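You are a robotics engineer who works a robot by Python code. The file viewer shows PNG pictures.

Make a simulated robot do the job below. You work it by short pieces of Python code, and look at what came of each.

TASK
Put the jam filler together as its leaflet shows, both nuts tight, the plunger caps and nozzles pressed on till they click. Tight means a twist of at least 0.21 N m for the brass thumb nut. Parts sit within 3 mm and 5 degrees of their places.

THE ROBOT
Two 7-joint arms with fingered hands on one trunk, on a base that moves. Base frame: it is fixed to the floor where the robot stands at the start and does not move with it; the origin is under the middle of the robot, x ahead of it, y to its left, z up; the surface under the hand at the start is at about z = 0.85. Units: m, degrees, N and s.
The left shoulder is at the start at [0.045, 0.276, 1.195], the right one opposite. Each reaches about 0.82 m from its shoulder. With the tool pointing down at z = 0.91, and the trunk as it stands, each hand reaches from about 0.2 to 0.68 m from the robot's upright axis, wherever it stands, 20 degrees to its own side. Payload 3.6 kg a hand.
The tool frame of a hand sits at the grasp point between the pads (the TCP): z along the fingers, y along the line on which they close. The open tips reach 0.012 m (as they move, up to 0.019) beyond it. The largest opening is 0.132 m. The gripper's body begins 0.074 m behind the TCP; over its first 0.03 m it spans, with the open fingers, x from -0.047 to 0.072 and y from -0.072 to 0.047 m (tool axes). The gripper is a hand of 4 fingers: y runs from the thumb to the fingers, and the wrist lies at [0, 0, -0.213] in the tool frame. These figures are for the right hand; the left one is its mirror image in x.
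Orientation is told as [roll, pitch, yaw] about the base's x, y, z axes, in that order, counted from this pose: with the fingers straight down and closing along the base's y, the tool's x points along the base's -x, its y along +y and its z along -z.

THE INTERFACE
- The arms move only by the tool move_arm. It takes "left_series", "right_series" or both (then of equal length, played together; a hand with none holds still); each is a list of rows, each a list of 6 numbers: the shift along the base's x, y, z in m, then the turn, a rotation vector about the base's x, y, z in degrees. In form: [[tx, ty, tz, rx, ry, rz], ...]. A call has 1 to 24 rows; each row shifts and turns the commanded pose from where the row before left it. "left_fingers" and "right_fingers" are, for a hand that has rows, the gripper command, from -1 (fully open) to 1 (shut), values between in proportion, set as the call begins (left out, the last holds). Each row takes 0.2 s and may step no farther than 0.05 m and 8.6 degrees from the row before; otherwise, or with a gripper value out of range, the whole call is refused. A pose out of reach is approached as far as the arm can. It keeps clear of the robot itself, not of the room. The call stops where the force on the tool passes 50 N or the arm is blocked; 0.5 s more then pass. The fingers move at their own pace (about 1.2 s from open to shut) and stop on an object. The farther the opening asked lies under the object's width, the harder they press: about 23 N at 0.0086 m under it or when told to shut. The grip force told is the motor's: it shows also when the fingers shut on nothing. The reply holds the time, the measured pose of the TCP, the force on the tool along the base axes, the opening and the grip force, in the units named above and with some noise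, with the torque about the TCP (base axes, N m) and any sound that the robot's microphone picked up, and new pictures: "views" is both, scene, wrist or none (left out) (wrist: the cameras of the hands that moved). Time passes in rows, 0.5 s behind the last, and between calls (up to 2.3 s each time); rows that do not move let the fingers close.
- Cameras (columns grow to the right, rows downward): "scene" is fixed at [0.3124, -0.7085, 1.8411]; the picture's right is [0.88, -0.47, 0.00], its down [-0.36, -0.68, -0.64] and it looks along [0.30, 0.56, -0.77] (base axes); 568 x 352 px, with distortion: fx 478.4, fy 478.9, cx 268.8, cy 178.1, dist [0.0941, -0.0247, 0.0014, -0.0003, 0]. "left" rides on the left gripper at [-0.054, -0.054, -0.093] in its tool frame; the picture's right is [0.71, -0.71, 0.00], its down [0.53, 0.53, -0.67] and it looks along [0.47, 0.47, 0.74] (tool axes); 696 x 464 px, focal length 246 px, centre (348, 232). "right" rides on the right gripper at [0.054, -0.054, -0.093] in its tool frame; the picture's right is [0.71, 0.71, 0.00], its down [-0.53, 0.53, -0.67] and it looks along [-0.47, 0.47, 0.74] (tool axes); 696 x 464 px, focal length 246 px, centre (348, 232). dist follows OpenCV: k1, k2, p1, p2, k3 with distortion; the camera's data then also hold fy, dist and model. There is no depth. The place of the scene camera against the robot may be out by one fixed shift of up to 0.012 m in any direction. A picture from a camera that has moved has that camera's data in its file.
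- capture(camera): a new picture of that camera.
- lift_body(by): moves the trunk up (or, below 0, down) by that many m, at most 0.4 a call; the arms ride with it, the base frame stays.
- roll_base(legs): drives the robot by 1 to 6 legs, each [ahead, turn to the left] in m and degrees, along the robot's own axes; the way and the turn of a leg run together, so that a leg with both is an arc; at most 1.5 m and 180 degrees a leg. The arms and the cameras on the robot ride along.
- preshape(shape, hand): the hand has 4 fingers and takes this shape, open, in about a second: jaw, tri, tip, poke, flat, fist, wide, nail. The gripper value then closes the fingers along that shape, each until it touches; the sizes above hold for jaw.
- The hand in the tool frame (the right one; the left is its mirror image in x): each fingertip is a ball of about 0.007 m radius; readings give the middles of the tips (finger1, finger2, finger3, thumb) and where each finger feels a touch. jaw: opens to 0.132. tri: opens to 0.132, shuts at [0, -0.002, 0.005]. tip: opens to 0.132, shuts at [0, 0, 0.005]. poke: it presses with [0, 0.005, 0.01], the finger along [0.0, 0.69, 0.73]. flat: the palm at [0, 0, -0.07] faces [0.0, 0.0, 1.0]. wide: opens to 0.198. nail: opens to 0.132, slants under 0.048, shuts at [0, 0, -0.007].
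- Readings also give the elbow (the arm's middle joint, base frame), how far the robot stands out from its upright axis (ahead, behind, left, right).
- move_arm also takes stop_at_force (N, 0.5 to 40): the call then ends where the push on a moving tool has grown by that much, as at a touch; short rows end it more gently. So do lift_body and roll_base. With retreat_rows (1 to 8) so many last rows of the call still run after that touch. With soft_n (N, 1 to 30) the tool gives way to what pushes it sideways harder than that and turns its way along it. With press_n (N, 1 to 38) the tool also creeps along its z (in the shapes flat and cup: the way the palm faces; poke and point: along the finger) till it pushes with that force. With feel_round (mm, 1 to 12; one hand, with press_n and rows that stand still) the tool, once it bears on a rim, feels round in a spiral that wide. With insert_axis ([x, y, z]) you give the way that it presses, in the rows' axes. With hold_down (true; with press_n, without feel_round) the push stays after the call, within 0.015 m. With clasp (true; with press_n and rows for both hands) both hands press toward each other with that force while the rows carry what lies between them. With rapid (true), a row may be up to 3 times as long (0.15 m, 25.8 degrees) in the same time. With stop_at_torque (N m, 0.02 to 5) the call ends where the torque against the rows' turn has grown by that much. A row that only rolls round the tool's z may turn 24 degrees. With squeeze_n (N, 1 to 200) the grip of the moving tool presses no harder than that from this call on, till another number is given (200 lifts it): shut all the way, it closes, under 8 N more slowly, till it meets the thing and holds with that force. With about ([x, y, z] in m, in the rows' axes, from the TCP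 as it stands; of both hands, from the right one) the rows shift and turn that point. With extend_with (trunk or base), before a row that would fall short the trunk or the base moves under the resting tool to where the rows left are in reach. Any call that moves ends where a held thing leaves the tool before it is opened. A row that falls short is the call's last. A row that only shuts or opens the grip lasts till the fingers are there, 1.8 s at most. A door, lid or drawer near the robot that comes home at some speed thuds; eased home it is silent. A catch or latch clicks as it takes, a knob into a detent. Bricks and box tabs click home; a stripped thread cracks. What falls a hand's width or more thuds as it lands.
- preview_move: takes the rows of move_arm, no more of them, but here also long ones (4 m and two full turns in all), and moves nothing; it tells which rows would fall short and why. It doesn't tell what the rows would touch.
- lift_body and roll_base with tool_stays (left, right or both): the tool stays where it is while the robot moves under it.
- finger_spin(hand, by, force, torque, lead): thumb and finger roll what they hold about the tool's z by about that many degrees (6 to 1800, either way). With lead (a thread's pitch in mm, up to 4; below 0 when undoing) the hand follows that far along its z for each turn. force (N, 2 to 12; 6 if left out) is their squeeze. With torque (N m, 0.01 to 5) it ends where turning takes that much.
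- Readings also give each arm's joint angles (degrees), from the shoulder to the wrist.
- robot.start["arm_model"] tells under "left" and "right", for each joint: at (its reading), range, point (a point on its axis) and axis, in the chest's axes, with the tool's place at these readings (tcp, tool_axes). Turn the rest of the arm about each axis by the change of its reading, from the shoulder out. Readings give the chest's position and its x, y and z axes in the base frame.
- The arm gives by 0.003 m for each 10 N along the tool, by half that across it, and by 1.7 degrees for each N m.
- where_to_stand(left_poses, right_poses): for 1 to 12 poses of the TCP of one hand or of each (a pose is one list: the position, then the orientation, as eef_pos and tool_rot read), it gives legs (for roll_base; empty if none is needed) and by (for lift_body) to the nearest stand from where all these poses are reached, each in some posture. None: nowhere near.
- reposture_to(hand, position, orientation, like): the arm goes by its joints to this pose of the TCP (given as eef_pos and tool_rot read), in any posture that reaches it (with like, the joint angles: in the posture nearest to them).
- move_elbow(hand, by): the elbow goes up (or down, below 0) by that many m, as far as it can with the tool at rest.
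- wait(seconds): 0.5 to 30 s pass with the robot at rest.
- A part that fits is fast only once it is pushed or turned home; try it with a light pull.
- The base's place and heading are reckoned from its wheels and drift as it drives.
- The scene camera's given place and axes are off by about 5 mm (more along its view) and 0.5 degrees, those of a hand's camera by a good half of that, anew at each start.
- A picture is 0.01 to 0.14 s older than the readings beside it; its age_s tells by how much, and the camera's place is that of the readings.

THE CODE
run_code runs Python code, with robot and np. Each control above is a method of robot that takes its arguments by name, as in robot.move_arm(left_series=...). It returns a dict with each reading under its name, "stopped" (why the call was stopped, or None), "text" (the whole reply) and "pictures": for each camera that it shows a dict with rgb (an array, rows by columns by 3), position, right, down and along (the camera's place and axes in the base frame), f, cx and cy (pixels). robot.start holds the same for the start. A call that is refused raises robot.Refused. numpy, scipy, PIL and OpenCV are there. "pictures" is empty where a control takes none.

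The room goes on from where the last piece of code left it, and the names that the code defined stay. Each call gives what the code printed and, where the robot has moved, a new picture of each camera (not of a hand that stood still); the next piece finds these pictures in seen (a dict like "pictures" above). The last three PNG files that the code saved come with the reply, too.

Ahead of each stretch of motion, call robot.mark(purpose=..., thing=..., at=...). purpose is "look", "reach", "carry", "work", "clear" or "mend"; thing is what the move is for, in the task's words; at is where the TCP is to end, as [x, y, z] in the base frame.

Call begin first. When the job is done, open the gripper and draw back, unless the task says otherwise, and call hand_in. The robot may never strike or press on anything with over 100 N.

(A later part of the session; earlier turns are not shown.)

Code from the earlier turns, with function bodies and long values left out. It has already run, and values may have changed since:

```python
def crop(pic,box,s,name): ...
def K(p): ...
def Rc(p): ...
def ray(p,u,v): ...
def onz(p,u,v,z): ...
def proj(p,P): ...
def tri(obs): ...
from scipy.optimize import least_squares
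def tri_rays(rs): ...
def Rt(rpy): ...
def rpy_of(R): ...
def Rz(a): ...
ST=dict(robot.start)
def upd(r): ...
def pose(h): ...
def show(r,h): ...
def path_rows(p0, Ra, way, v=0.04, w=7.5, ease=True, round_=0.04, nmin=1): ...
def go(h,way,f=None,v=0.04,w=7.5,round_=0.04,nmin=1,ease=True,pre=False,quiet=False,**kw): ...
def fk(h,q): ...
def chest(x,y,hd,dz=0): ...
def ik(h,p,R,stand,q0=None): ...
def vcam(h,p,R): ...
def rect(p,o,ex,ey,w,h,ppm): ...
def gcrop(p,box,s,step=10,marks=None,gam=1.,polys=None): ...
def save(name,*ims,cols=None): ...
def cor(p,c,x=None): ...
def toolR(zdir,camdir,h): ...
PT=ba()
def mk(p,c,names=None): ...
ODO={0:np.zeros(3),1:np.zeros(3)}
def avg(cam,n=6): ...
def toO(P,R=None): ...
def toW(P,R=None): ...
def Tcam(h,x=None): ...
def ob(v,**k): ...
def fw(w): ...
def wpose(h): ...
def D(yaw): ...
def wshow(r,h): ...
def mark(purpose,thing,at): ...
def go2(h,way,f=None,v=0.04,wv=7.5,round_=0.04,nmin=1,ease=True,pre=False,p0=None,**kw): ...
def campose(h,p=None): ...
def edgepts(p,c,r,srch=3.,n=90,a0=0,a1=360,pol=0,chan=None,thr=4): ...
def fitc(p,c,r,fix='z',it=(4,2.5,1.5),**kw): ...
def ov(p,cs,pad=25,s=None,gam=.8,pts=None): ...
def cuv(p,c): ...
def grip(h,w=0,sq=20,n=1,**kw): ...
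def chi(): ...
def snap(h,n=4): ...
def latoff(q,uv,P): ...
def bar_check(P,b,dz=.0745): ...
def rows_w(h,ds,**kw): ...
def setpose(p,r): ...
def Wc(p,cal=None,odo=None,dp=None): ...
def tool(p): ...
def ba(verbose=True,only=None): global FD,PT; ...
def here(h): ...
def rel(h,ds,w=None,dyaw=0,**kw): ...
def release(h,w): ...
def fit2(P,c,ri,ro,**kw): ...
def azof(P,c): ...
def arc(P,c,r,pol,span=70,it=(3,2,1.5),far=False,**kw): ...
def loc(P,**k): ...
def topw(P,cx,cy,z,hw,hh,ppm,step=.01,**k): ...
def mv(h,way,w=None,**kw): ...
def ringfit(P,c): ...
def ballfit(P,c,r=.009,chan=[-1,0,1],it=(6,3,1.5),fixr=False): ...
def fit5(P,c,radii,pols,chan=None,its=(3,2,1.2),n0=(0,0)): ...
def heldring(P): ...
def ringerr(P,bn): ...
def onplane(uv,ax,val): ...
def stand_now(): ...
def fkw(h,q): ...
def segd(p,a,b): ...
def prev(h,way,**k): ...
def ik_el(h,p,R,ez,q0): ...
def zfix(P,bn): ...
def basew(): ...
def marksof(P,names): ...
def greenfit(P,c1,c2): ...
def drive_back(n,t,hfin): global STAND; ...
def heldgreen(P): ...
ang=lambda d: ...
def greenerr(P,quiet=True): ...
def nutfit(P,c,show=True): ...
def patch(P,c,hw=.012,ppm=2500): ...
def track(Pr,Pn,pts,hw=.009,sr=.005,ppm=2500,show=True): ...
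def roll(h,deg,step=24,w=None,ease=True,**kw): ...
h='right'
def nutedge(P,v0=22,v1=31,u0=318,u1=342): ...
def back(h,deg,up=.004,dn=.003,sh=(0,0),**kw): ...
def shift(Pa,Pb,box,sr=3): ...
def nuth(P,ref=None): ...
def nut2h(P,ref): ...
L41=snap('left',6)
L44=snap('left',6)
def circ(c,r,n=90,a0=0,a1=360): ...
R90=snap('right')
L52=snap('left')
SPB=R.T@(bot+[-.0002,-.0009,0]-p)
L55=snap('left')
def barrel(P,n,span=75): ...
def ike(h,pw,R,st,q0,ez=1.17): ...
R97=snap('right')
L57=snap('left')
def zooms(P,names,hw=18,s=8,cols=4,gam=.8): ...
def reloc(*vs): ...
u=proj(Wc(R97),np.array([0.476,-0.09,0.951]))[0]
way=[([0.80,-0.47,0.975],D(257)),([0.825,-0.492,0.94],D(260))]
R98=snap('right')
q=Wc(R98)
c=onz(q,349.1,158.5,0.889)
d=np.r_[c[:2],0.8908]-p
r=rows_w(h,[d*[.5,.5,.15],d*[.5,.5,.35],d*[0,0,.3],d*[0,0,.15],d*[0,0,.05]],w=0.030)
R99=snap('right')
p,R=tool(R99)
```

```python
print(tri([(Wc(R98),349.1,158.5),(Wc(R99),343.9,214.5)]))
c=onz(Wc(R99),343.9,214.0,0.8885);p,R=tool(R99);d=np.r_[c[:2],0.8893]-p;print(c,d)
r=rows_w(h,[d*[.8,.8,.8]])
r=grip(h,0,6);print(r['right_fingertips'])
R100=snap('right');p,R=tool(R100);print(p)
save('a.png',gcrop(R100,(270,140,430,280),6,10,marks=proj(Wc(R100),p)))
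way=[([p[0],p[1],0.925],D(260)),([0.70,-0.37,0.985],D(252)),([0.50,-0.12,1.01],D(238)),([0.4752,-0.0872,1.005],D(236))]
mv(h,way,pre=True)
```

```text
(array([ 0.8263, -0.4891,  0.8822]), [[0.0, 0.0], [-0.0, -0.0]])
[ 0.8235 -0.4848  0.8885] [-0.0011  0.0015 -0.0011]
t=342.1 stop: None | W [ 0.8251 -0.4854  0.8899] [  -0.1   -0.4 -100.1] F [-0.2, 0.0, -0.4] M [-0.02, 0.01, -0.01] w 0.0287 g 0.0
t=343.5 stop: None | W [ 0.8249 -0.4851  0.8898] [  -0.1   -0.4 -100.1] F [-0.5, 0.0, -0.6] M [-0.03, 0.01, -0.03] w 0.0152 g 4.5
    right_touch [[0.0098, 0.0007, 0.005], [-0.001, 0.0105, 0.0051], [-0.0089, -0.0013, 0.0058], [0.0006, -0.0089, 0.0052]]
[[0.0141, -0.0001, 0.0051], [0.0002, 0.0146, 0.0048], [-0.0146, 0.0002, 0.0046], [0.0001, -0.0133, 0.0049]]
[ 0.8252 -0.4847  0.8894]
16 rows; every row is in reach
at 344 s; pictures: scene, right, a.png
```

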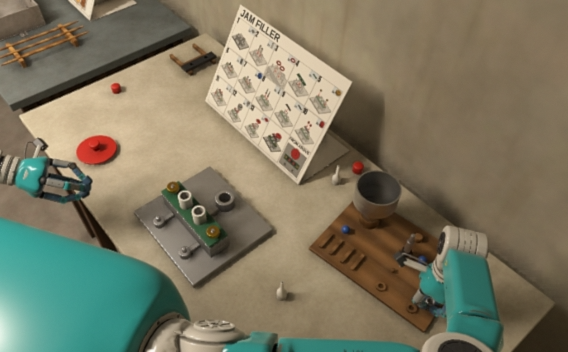

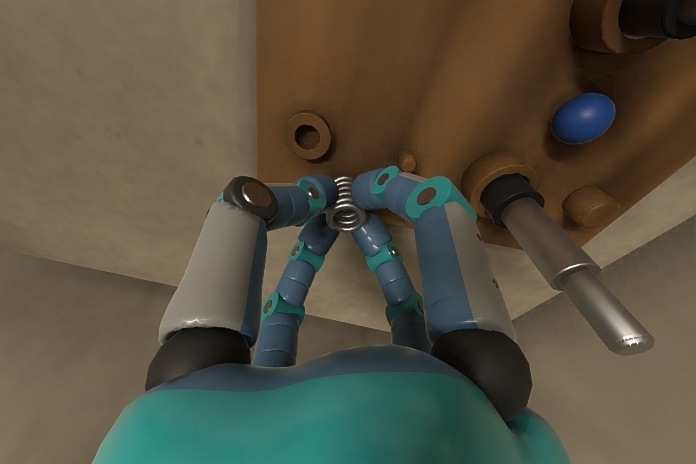

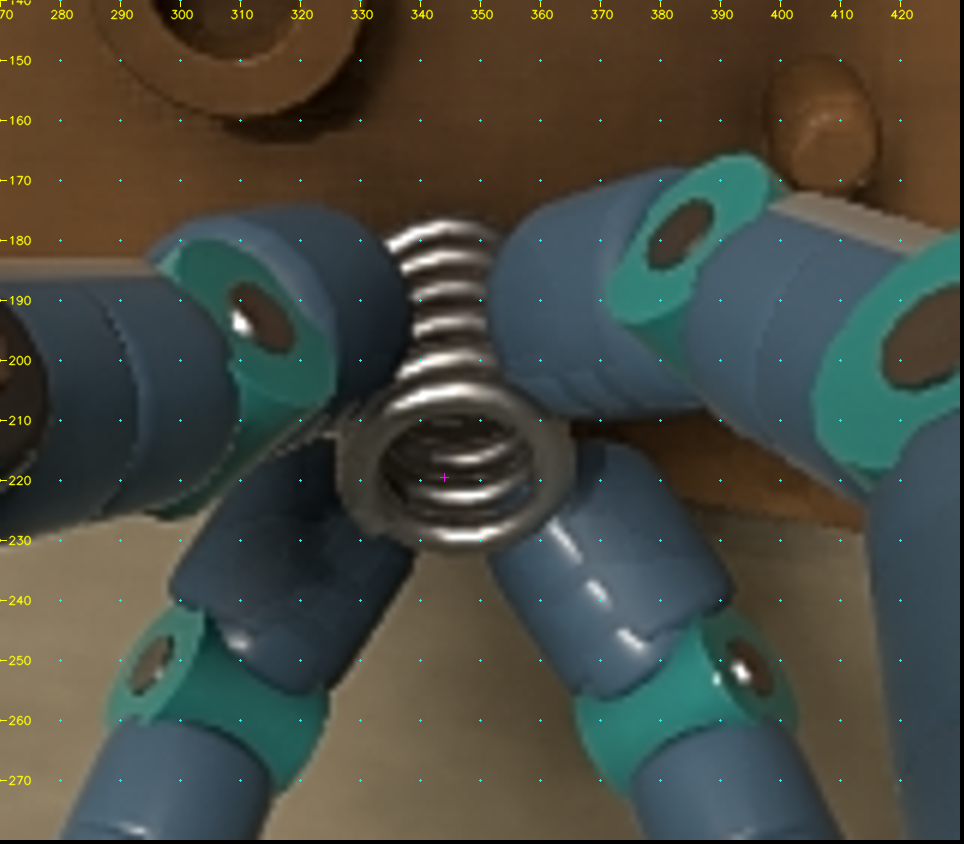

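```python
mark('carry','second spring into the right barrel',[0.4752,-0.0872,0.966])
way=[([p[0],p[1],0.925],D(260)),([0.70,-0.36,0.975],D(252)),([0.51,-0.125,1.01],D(238)),([0.4752,-0.0872,1.005],D(236))]
r=mv(h,way,round_=0.03);print(r['right_joint angles'],r['right_elbow'])
R101=snap('right');L59=snap('left');p,R=tool(R101);print(p)
save('a.png',gcrop(R101,(290,30,400,250),5,10,marks=marksof(R101,['bt1','bt2']),gam=.7))
save('c.png',gcrop(L59,(340,70,450,170),9,10,gam=.8))
f=fit2(R101,np.r_[PT['b2'][:2],.951],.0111,.0149);print(f);print(fit2(R101,np.r_[PT['b1'][:2],.951],.0111,.0149))
```

```text
t=347.7 stop: None | W [ 0.4729 -0.0876  1.0051] [   0.2    0.2 -123.9] F [-0.3, 0.5, -0.3] M [0.0, 0.06, 0.01] w 0.0153 g 4.5
    right_touch [[0.0098, 0.0014, 0.0041], [-0.0011, 0.0103, 0.004], [-0.0083, -0.0013, 0.0062], [0.001, -0.0091, 0.005]]
[80.2, 33.9, -61.3, 105.5, -92.9, 100.1, -17.2] [0.6422, -0.3128, 1.1724]
[ 0.4733 -0.0875  1.0041]
(array([ 0.4763, -0.0871,  0.951 ]), array([ 0.4764, -0.0877,  0.9499]), (np.float64(0.01481), np.float64(0.01099), 65, 69, 0.12, 0.05))
(array([ 0.4653, -0.0325,  0.951 ]), array([ 0.4653, -0.0325,  0.9508]), (np.float64(0.01492), np.float64(0.01105), 90, 90, 0.05, 0.04))
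at 348 s; pictures: scene, right, a.png, c.png
```

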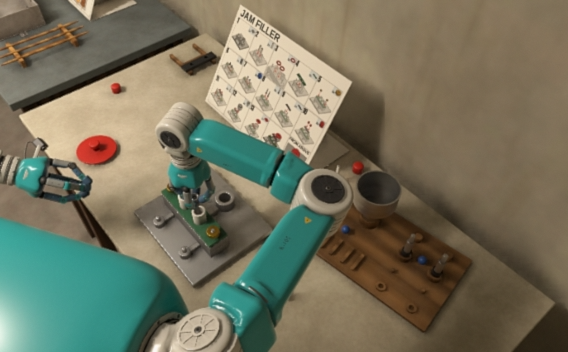

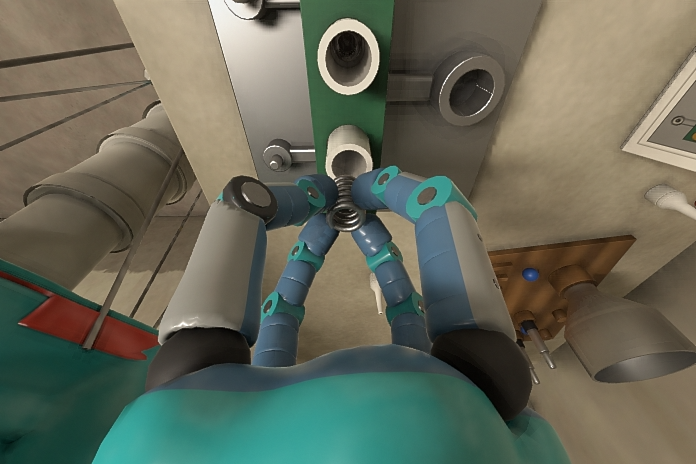

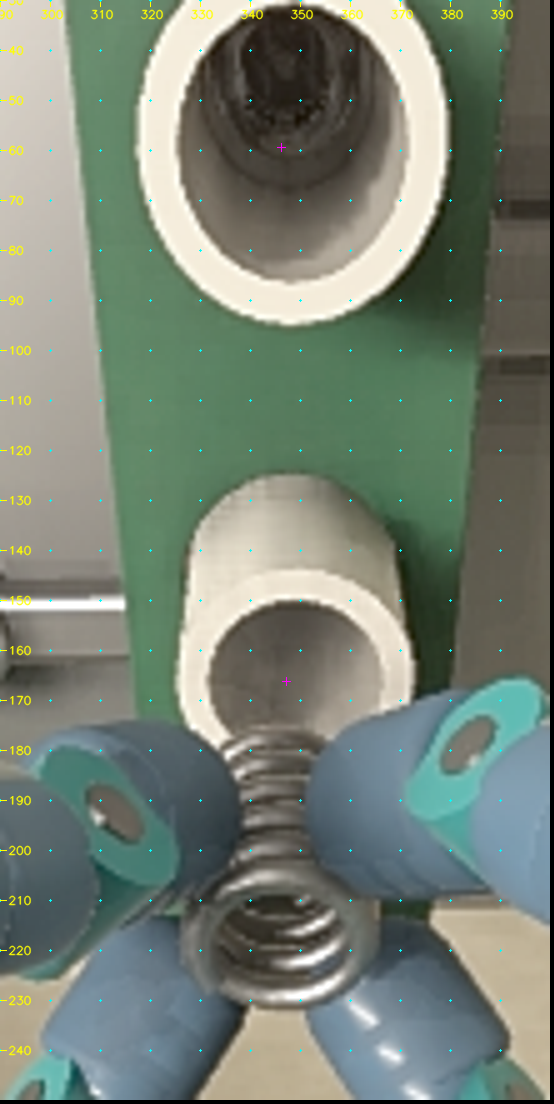

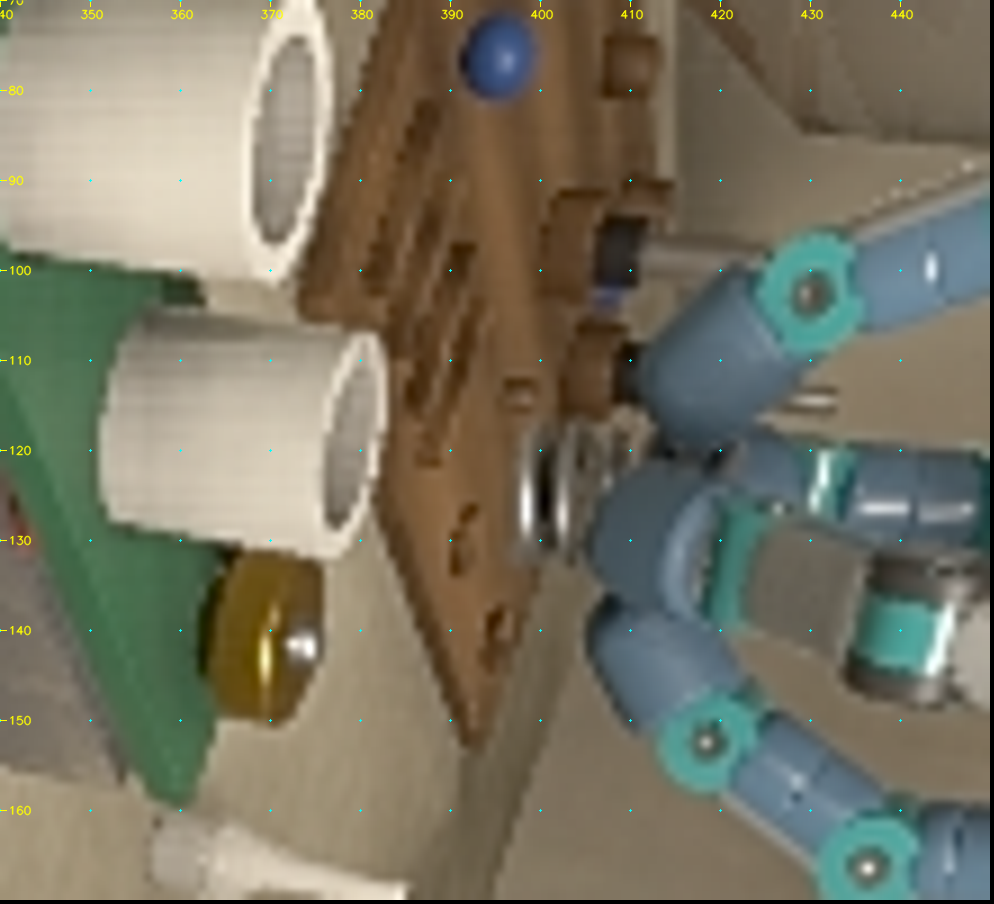

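```python
p,R=tool(R101);bot=p+R@SPB+[.0001,.0005,0];d=f[0]-bot;print(d*1000)
d[:2]*=.85;d[2]+=.004
r=rows_w(h,[d*[.5,.5,.25],d*[.5,.5,.4],d*[0,0,.25],d*[0,0,.1]])
R102=snap('right');L60=snap('left');p,R=tool(R102);print(p)
f1=fit2(R102,np.r_[PT['b1'][:2],.951],.0111,.0149);print(f1)
tg=f1[0]+np.array([.0110,-.0546,0]);bot=p+R@SPB+[.0001,.0005,0];print((tg-bot)*1000)
save('a.png',gcrop(R102,(300,130,390,240),8,10,gam=.8,polys=[proj(Wc(R102),circ(tg,.0149)),proj(Wc(R102),circ(tg,.0111))]))
save('c.png',gcrop(L60,(345,90,415,150),14,10,gam=.8))
```

```text
[  2.4028   0.9904 -23.6086]
t=348.8 stop: None | W [ 0.4761 -0.0872  0.9845] [   0.2    0.2 -123.9] F [0.0, -0.4, -0.1] M [-0.02, 0.0, 0.01] w 0.0153 g 3.9
    right_touch [[0.0092, 0.0007, 0.004], [-0.0014, 0.0096, 0.0049], [-0.0092, -0.0008, 0.0052], [0.0017, -0.0086, 0.0052]]
[ 0.4765 -0.0864  0.9846]
(array([ 0.4657, -0.0316,  0.951 ]), array([ 0.4657, -0.0316,  0.9512]), (np.float64(0.01494), np.float64(0.0111), 90, 90, 0.04, 0.04))
[-0.4501  0.8507 -4.0806]
at 349 s; pictures: scene, right, a.png, c.png
```

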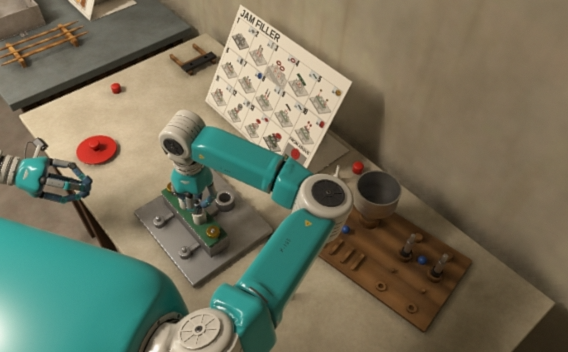

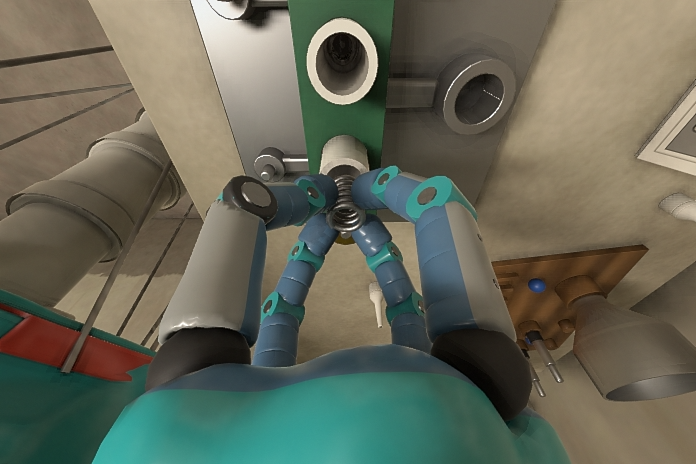

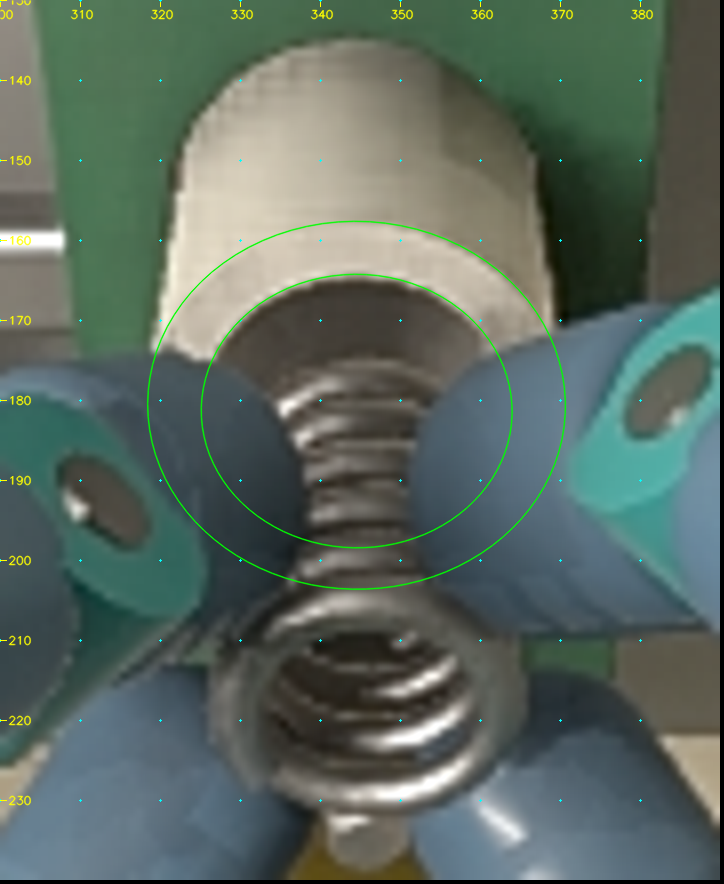

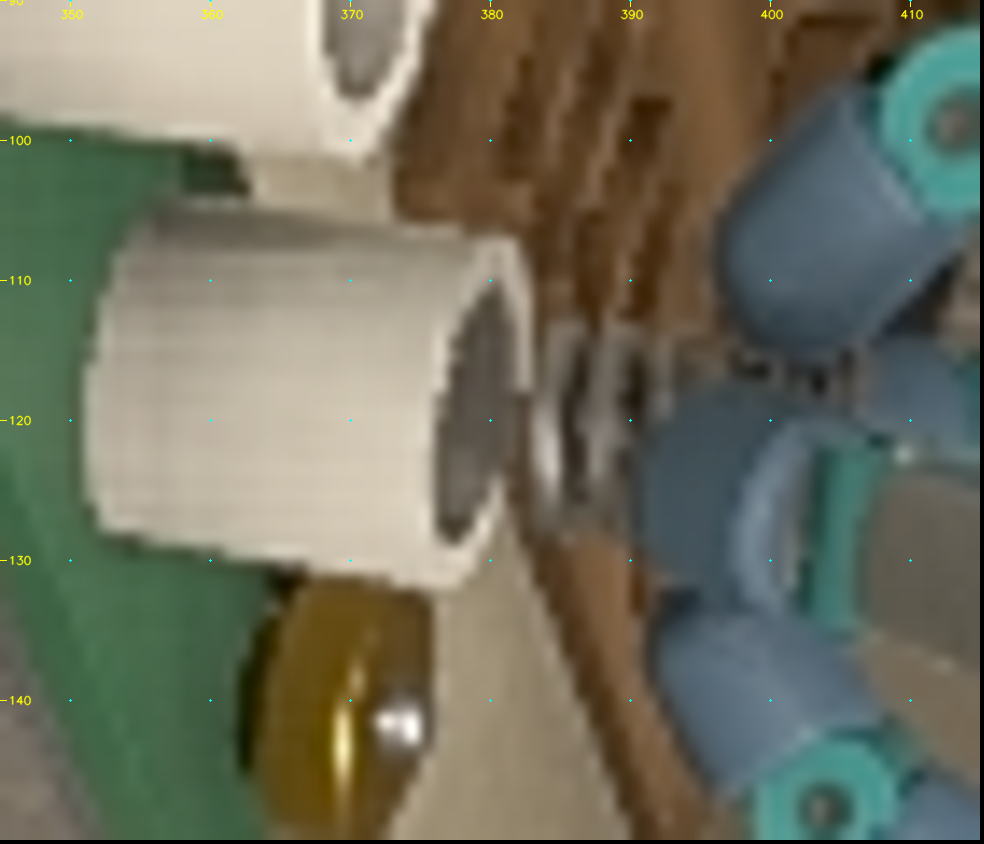

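```python
r=rows_w(h,[[-.0004,.0007,-.002],[0,0,-.004],[0,0,-.004],[0,0,-.004],[0,0,-.0035]],stop_at_force=2.5)
R103=snap('right');L61=snap('left');p,R=tool(R103);print(p)
if p[2]<0.970:
    mark('clear','second spring',[0.4752,-0.0872,1.0])
    r=release(h,0.03)
    r=rows_w(h,[[0,0,.01],[0,0,.02],[0,0,.01]])
R104=snap('right');L62=snap('left')
save('a.png',gcrop(R103,(300,130,390,240),6,10,gam=.8),gcrop(R104,(300,110,390,220),6,10,gam=.6))
save('c.png',gcrop(L62,(380,30,600,200),5,10,gam=.8))
```

```text
t=350.1 stop: None | W [ 0.4745 -0.0864  0.9674] [   0.2    0.2 -123.9] F [0.5, 0.3, -0.3] M [0.01, -0.01, -0.01] w 0.0153 g 3.9
    right_touch [[0.0098, 0.0016, 0.0041], [-0.0012, 0.0099, 0.0051], [-0.0092, -0.001, 0.0054], [0.0009, -0.0084, 0.0058]]
[ 0.4751 -0.0866  0.967 ]
t=351.3 stop: None | W [ 0.4755 -0.0861  0.9673] [   0.2    0.2 -123.9] F [0.5, -0.1, 0.0] M [-0.01, 0.0, -0.02] w 0.0299 g 0.1
t=352.3 stop: None | W [ 0.4753 -0.0866  1.0074] [   0.1    0.2 -123.9] F [-0.1, -1.0, -0.5] M [-0.04, 0.02, -0.01] w 0.03 g 0.1
at 352 s; pictures: scene, right, a.png, c.png
```

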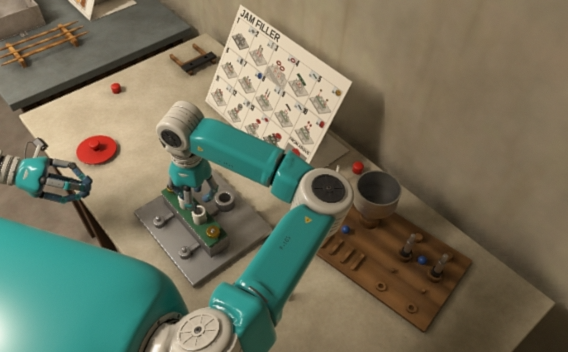

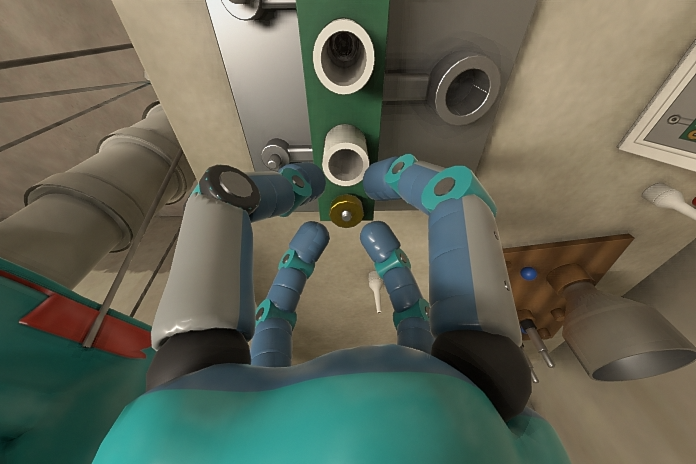

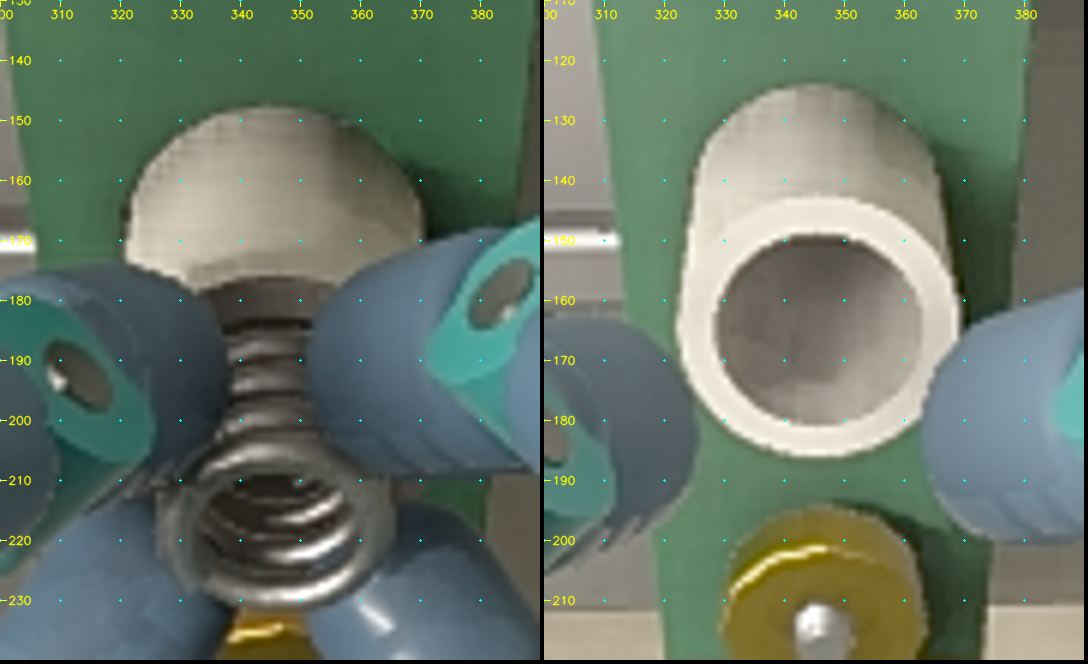

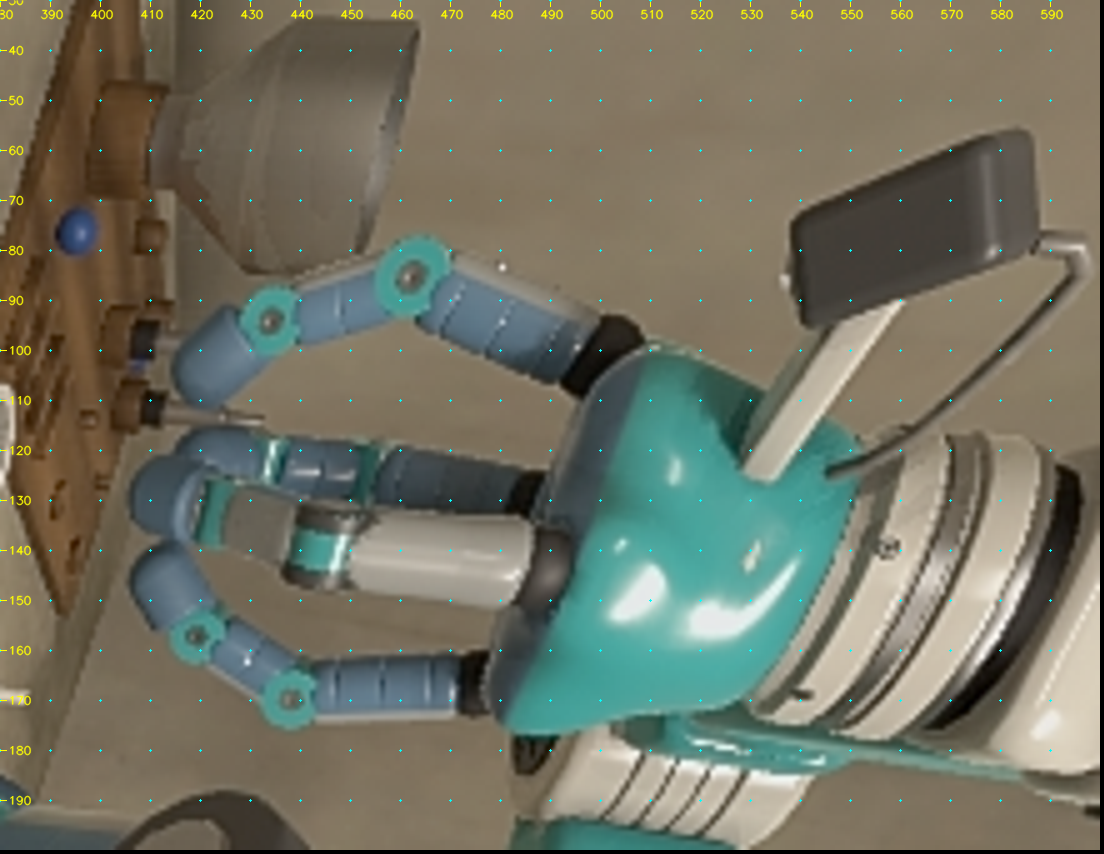

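```python
p,R=tool(R104);ql=Wc(L62)
def onplane(q,u,v,P0,n):
    o,d=ray(q,u,v);return o+d*((P0-o)@n)/(d@n)
# finger plane normal: tool axis pointing most to the camera
ax=[R[:,0],R[:,1]];tc=ql['position']-p;i=int(np.argmax([abs(a@tc) for a in ax]));n=ax[i]*np.sign(ax[i]@tc);e=ax[1-i];print(i,n,e)
def rz_(u,v,off=0):
    P=onplane(ql,u,v,p+n*off,n)-p;return np.round([P@e*1000,P@R[:,2]*1000],1).tolist()
for nm,uv,off in [('tipU',(421.5,104.5),0),('tipL',(412.5,146),0),('J2U',(434,94.2),.007),('J2L',(419.5,157.2),.007),('J1U',(462.3,85.5),.008),('J1L',(438,169.8),.008),('J1Uout',(464,77),0),('J1Lout',(437,175.5),0),('baseU',(500,101),0),('baseL',(474.5,166.5),0),('baseUo',(504,93),0),('baseLo',(474,173.5),0),('palmU',(509,98.5),0),('palmU2',(520,101),0),('palmU3',(552,117),0),('palmL',(481,177),0),('palmL2',(500,174),0),('palmL3',(528,170),0),('palmF',(497,110),0),('palmF2',(490,123),0),('palmF3',(477,165),0),('wrU',(580,116.5),0),('wrL',(558,176.5),0),('wrL2',(590,184),0)]:
    print(nm,rz_(*uv,off))
for nm,uv in [('cam1',(538,73)),('cam2',(541,95)),('cam3',(585,56)),('cam4',(587,79)),('cable',(597,80))]: print(nm,rz_(*uv,0.054))
print(ST['right_fingertips'])
save('a.png',gcrop(R99,(440,0,696,360),3,20,gam=.7))
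save('b.png',gcrop(R98,(420,0,696,240),4,20,gam=.7))
save('c.png',gcrop(R104,(500,230,640,400),6,10,gam=.7))
```

```text
1 [-0.8293  0.5588 -0.0015] [0.5588 0.8293 0.0043]
tipU [23.3, 7.0]
tipL [-24.6, 7.3]
J2U [35.6, -5.4]
J2L [-34.8, -5.5]
J1U [46.3, -31.9]
J1L [-45.4, -31.6]
J1Uout [53.7, -30.8]
J1Lout [-55.5, -31.9]
baseU [35.7, -72.3]
baseL [-35.1, -71.0]
baseUo [43.1, -73.2]
baseLo [-43.5, -73.3]
palmU [38.7, -79.6]
palmU2 [37.6, -90.1]
palmU3 [27.0, -123.0]
palmL [-45.9, -82.1]
palmL2 [-38.0, -100.2]
palmL3 [-27.7, -125.0]
palmF [27.2, -72.6]
palmF2 [13.9, -70.5]
palmF3 [-32.8, -73.1]
wrU [30.3, -144.7]
wrL [-28.6, -154.2]
wrL2 [-30.1, -183.8]
cam1 [61.6, -87.8]
cam2 [47.0, -96.4]
cam3 [74.0, -112.6]
cam4 [60.2, -120.9]
cable [60.1, -127.2]
[[0.0222, 0.0002, 0.0046], [-0.0001, 0.0212, 0.0052], [-0.0216, 0.0006, 0.0052], [0.0009, -0.021, 0.0043]]
at 352 s; pictures: a.png, b.png, c.png
```

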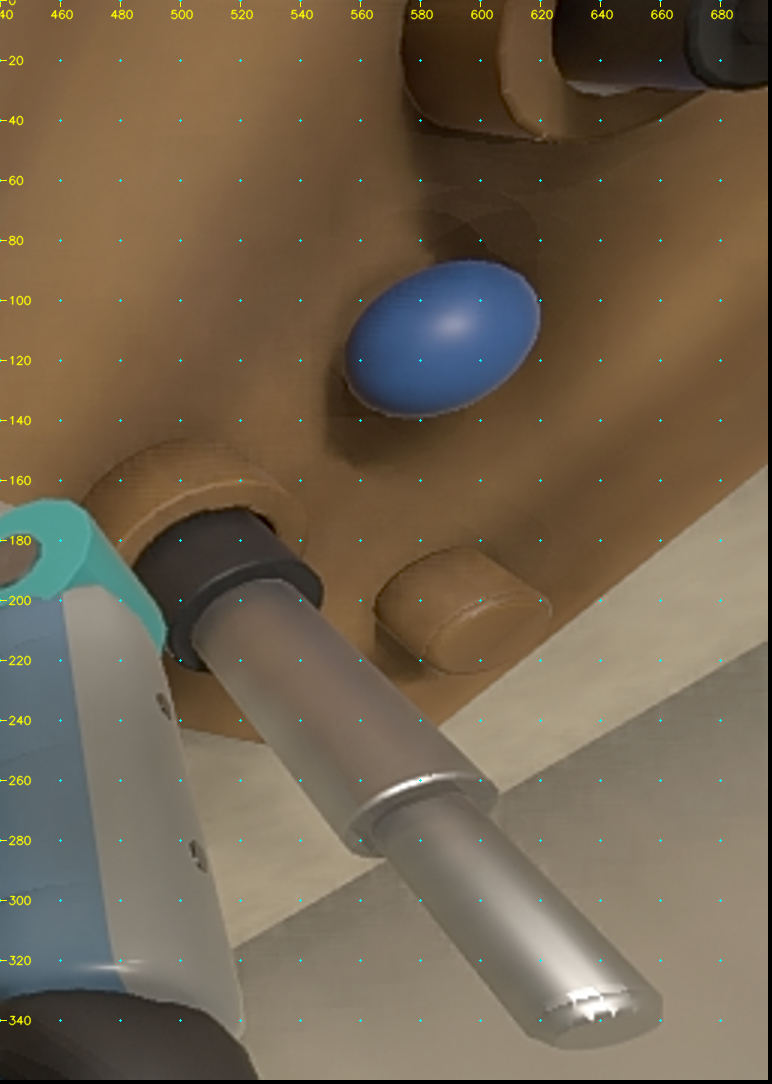

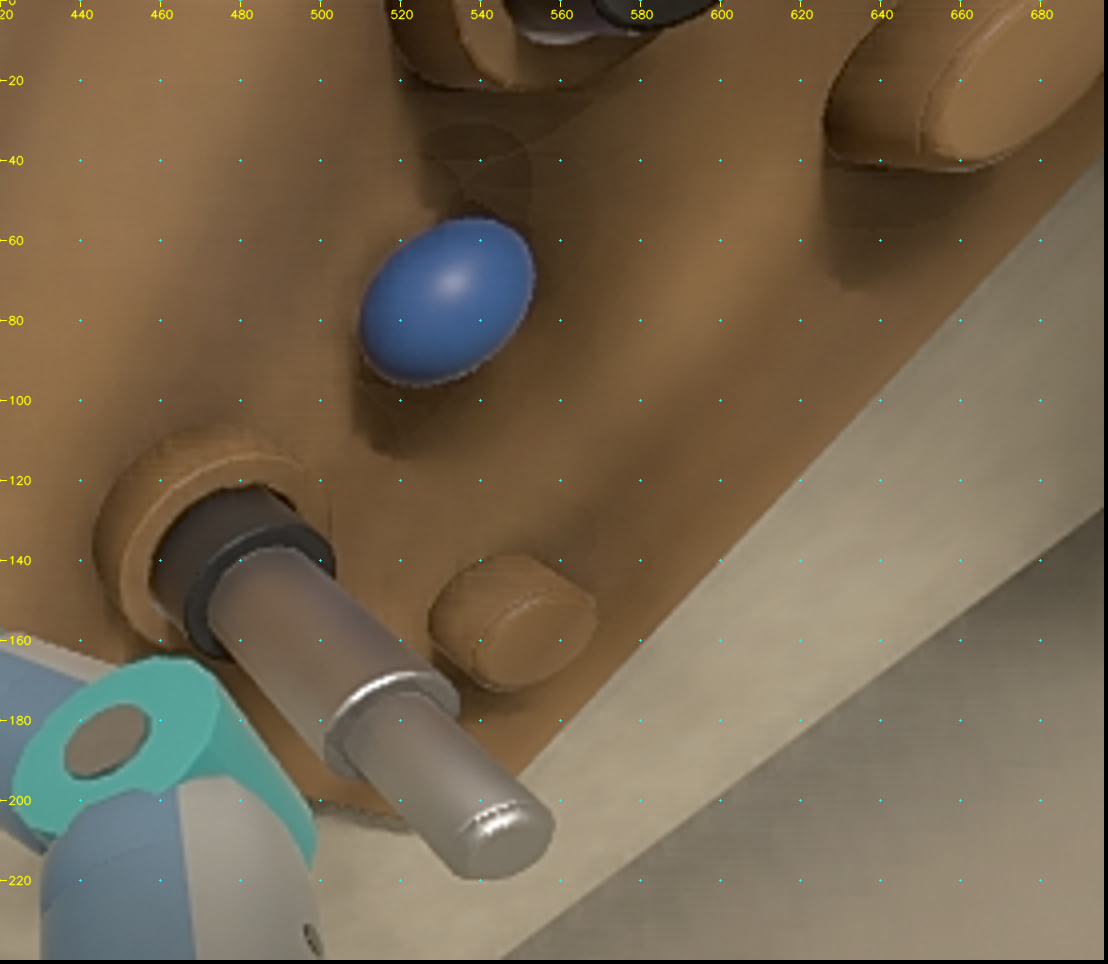

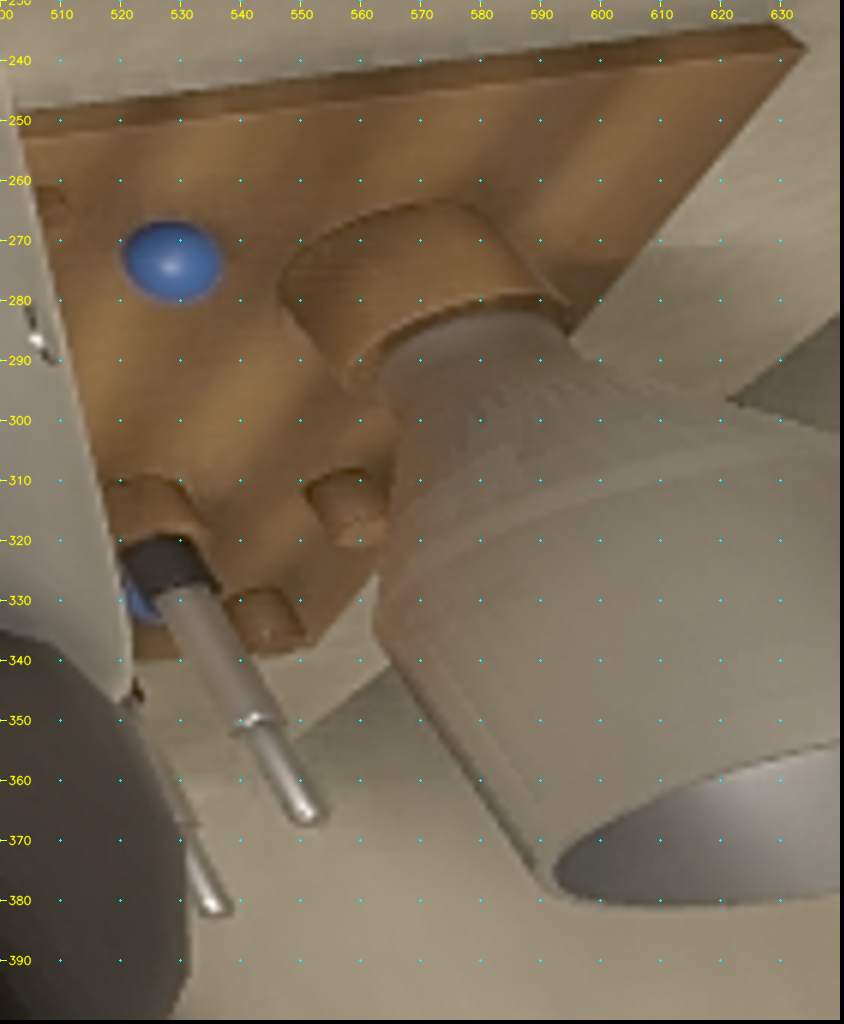

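```python
def T3(*a):
    r=tri([(Wc(P),u,v) for P,u,v in a]);return r
print('ball2',T3((R98,531.7,75.3),(R99,587.3,112.7)), ballfit(R99,onz(Wc(R99),587.3,112.7,.8695),.0096), ballfit(R98,onz(Wc(R98),531.7,75.3,.8695),.0096))
print('pl2 tip',T3((R98,544.5,211.3),(R99,639.5,340),(R104,535.7,381.8),(R97,633,334.8)))
print('pl2 sh',T3((R98,517.5,182),(R99,580.5,271.5),(R104,531,367)))
print('pl2 pist',T3((R98,485,148),(R99,522,205)))
print('peg2',T3((R98,553.5,160),(R99,603,211.5),(R104,546,336.5)))
print('pl1 tip',T3((R104,551.7,366.3),(R97,647,307.5),(L52,433,103.5)))
save('a.png',gcrop(L55,(395,85,445,130),12,10,gam=.8),gcrop(L44,(395,85,445,130),12,10,gam=.8))
S=avg('scene',10)
save('b.png',gcrop(S,(325,160,470,310),7,10,marks=marksof(S,['pl1','pl2','ball1','ball2','hop'])))
print(PT['pl1'],PT['pl2'],PT['hop'],PT['ball2'])
```

```text
ball2 (array([ 0.8857, -0.3945,  0.8694]), [[1.0, -1.1], [-1.5, 1.4]]) (array([ 0.8855, -0.3943,  0.8693]), np.float64(0.009672059652760294), 72, np.float64(0.19)) (array([ 0.8856, -0.3954,  0.8694]), np.float64(0.009604628173518346), 72, np.float64(0.1))
pl2 tip (array([ 0.8857, -0.4351,  0.9509]), [[1.4, -1.4], [-3.3, 1.5], [-0.0, 0.0], [0.2, -0.1]])
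pl2 sh (array([ 0.8905, -0.4347,  0.9254]), [[3.2, 0.4], [-0.7, 0.7], [-0.8, -0.4]])
pl2 pist (array([ 0.888 , -0.4346,  0.8877]), [[0.9, -0.6], [-1.3, 0.6]])
peg2 (array([ 0.943 , -0.4136,  0.8741]), [[0.7, -0.8], [-1.8, 0.6], [0.2, 0.1]])
pl1 tip (array([ 0.8626, -0.369 ,  0.9493]), [[-1.0, -0.1], [-0.1, 0.9], [0.1, -0.7]])
[ 0.8583 -0.367   0.9543] [ 0.8859 -0.4358  0.9502] [ 0.8496 -0.2468  0.9921] [ 0.8846 -0.396   0.8691]
at 352 s; pictures: a.png, b.png
```

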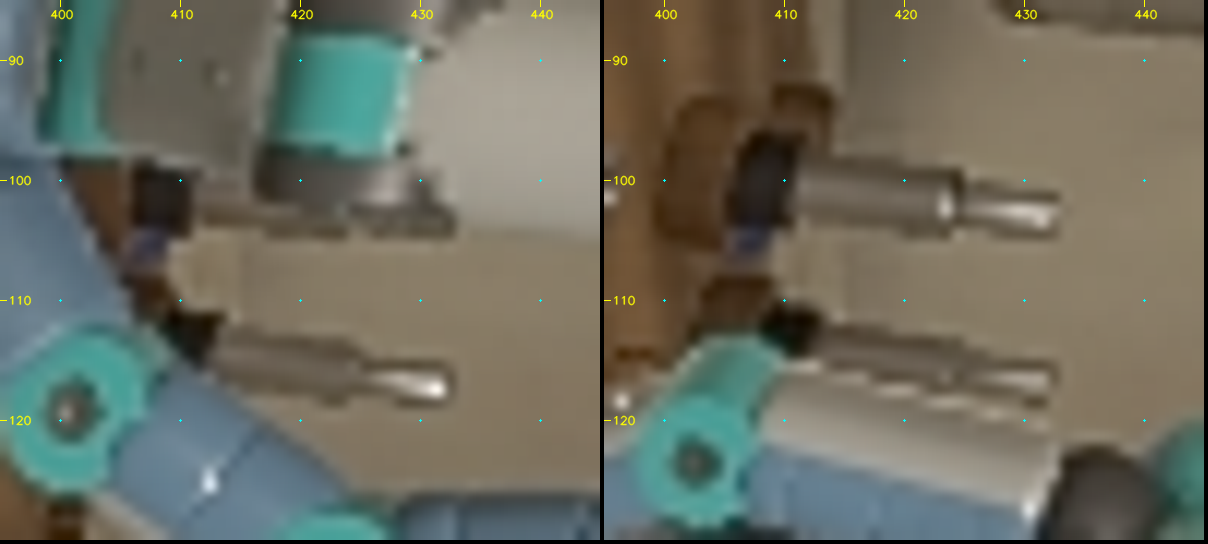

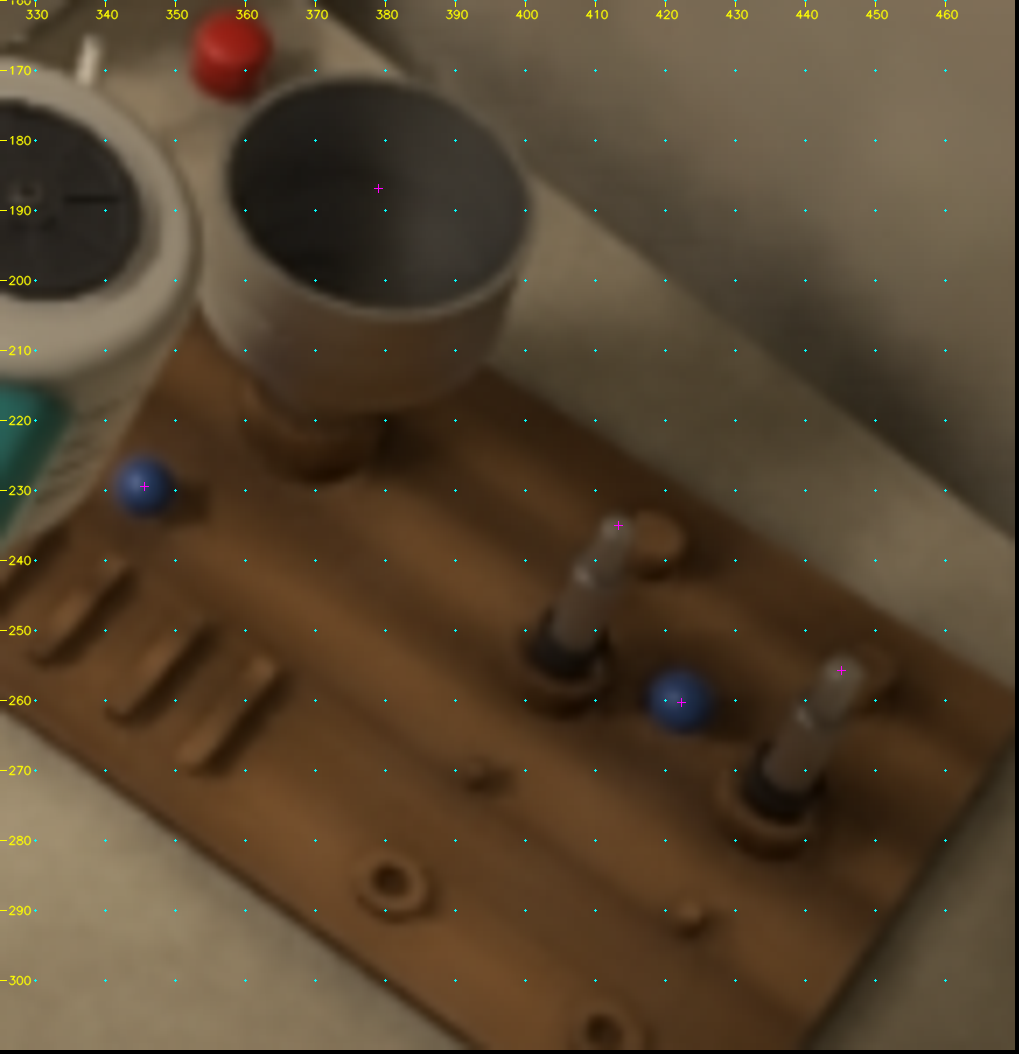

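```python
print('pl1',T3((R104,551.7,366.3),(R97,647,307.5),(L44,432.5,103),(S,413.3,235.0)))
print('pl1 base',onz(Wc(S),405.7,255.5,.874),'pl2 base',onz(Wc(S),435.3,275.3,.874),'peg1',onz(Wc(S),418.3,236.8,.874))
save('a.png',gcrop(L41,(400,70,580,210),6,10,gam=.8))
# hopper profile from L62
ql=Wc(L62);hc=np.array([0.8496,-0.2468,0.93]);n=ql['position']-hc;n[2]=0;n/=np.linalg.norm(n);e=np.cross([0,0,1],n)
for uv in [(463.5,35.5),(440,33.5),(417,48.5),(413,48.7),(413,46.5),(401,46),(451,80),(430,84.5),(416,67),(410,67),(410,69.5),(398,69)]:
    P=onplane(ql,*uv,hc,n);print(uv,round((P-hc)@e*1000,1),round(P[2],4))
print(fitc(R90,[0.8496,-0.2468,0.992],.05,fix='z',pol=1,it=(12,6,3)))
```

```text
pl1 (array([ 0.86  , -0.3657,  0.9504]), [[-0.5, -0.3], [0.3, 0.3], [0.3, -0.4], [-0.1, 0.3]])
pl1 base [ 0.8568 -0.3705  0.874 ] pl2 base [ 0.8822 -0.4395  0.874 ] peg1 [ 0.9142 -0.3449  0.874 ]
(463.5, 35.5) -45.4 0.9917
(440, 33.5) -47.6 0.9408
(417, 48.5) -18.6 0.895
(413, 48.7) -17.8 0.8856
(413, 46.5) -22.0 0.8847
(401, 46) -21.8 0.8554
(451, 80) 38.0 0.9892
(430, 84.5) 51.2 0.9427
(416, 67) 17.7 0.9004
(410, 67) 18.6 0.8857
(410, 69.5) 23.7 0.8867
(398, 69) 24.6 0.856
(array([ 0.852 , -0.2499,  0.992 ]), np.float64(0.04886889362075778), 32, 0.07)
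at 352 s; pictures: a.png
```

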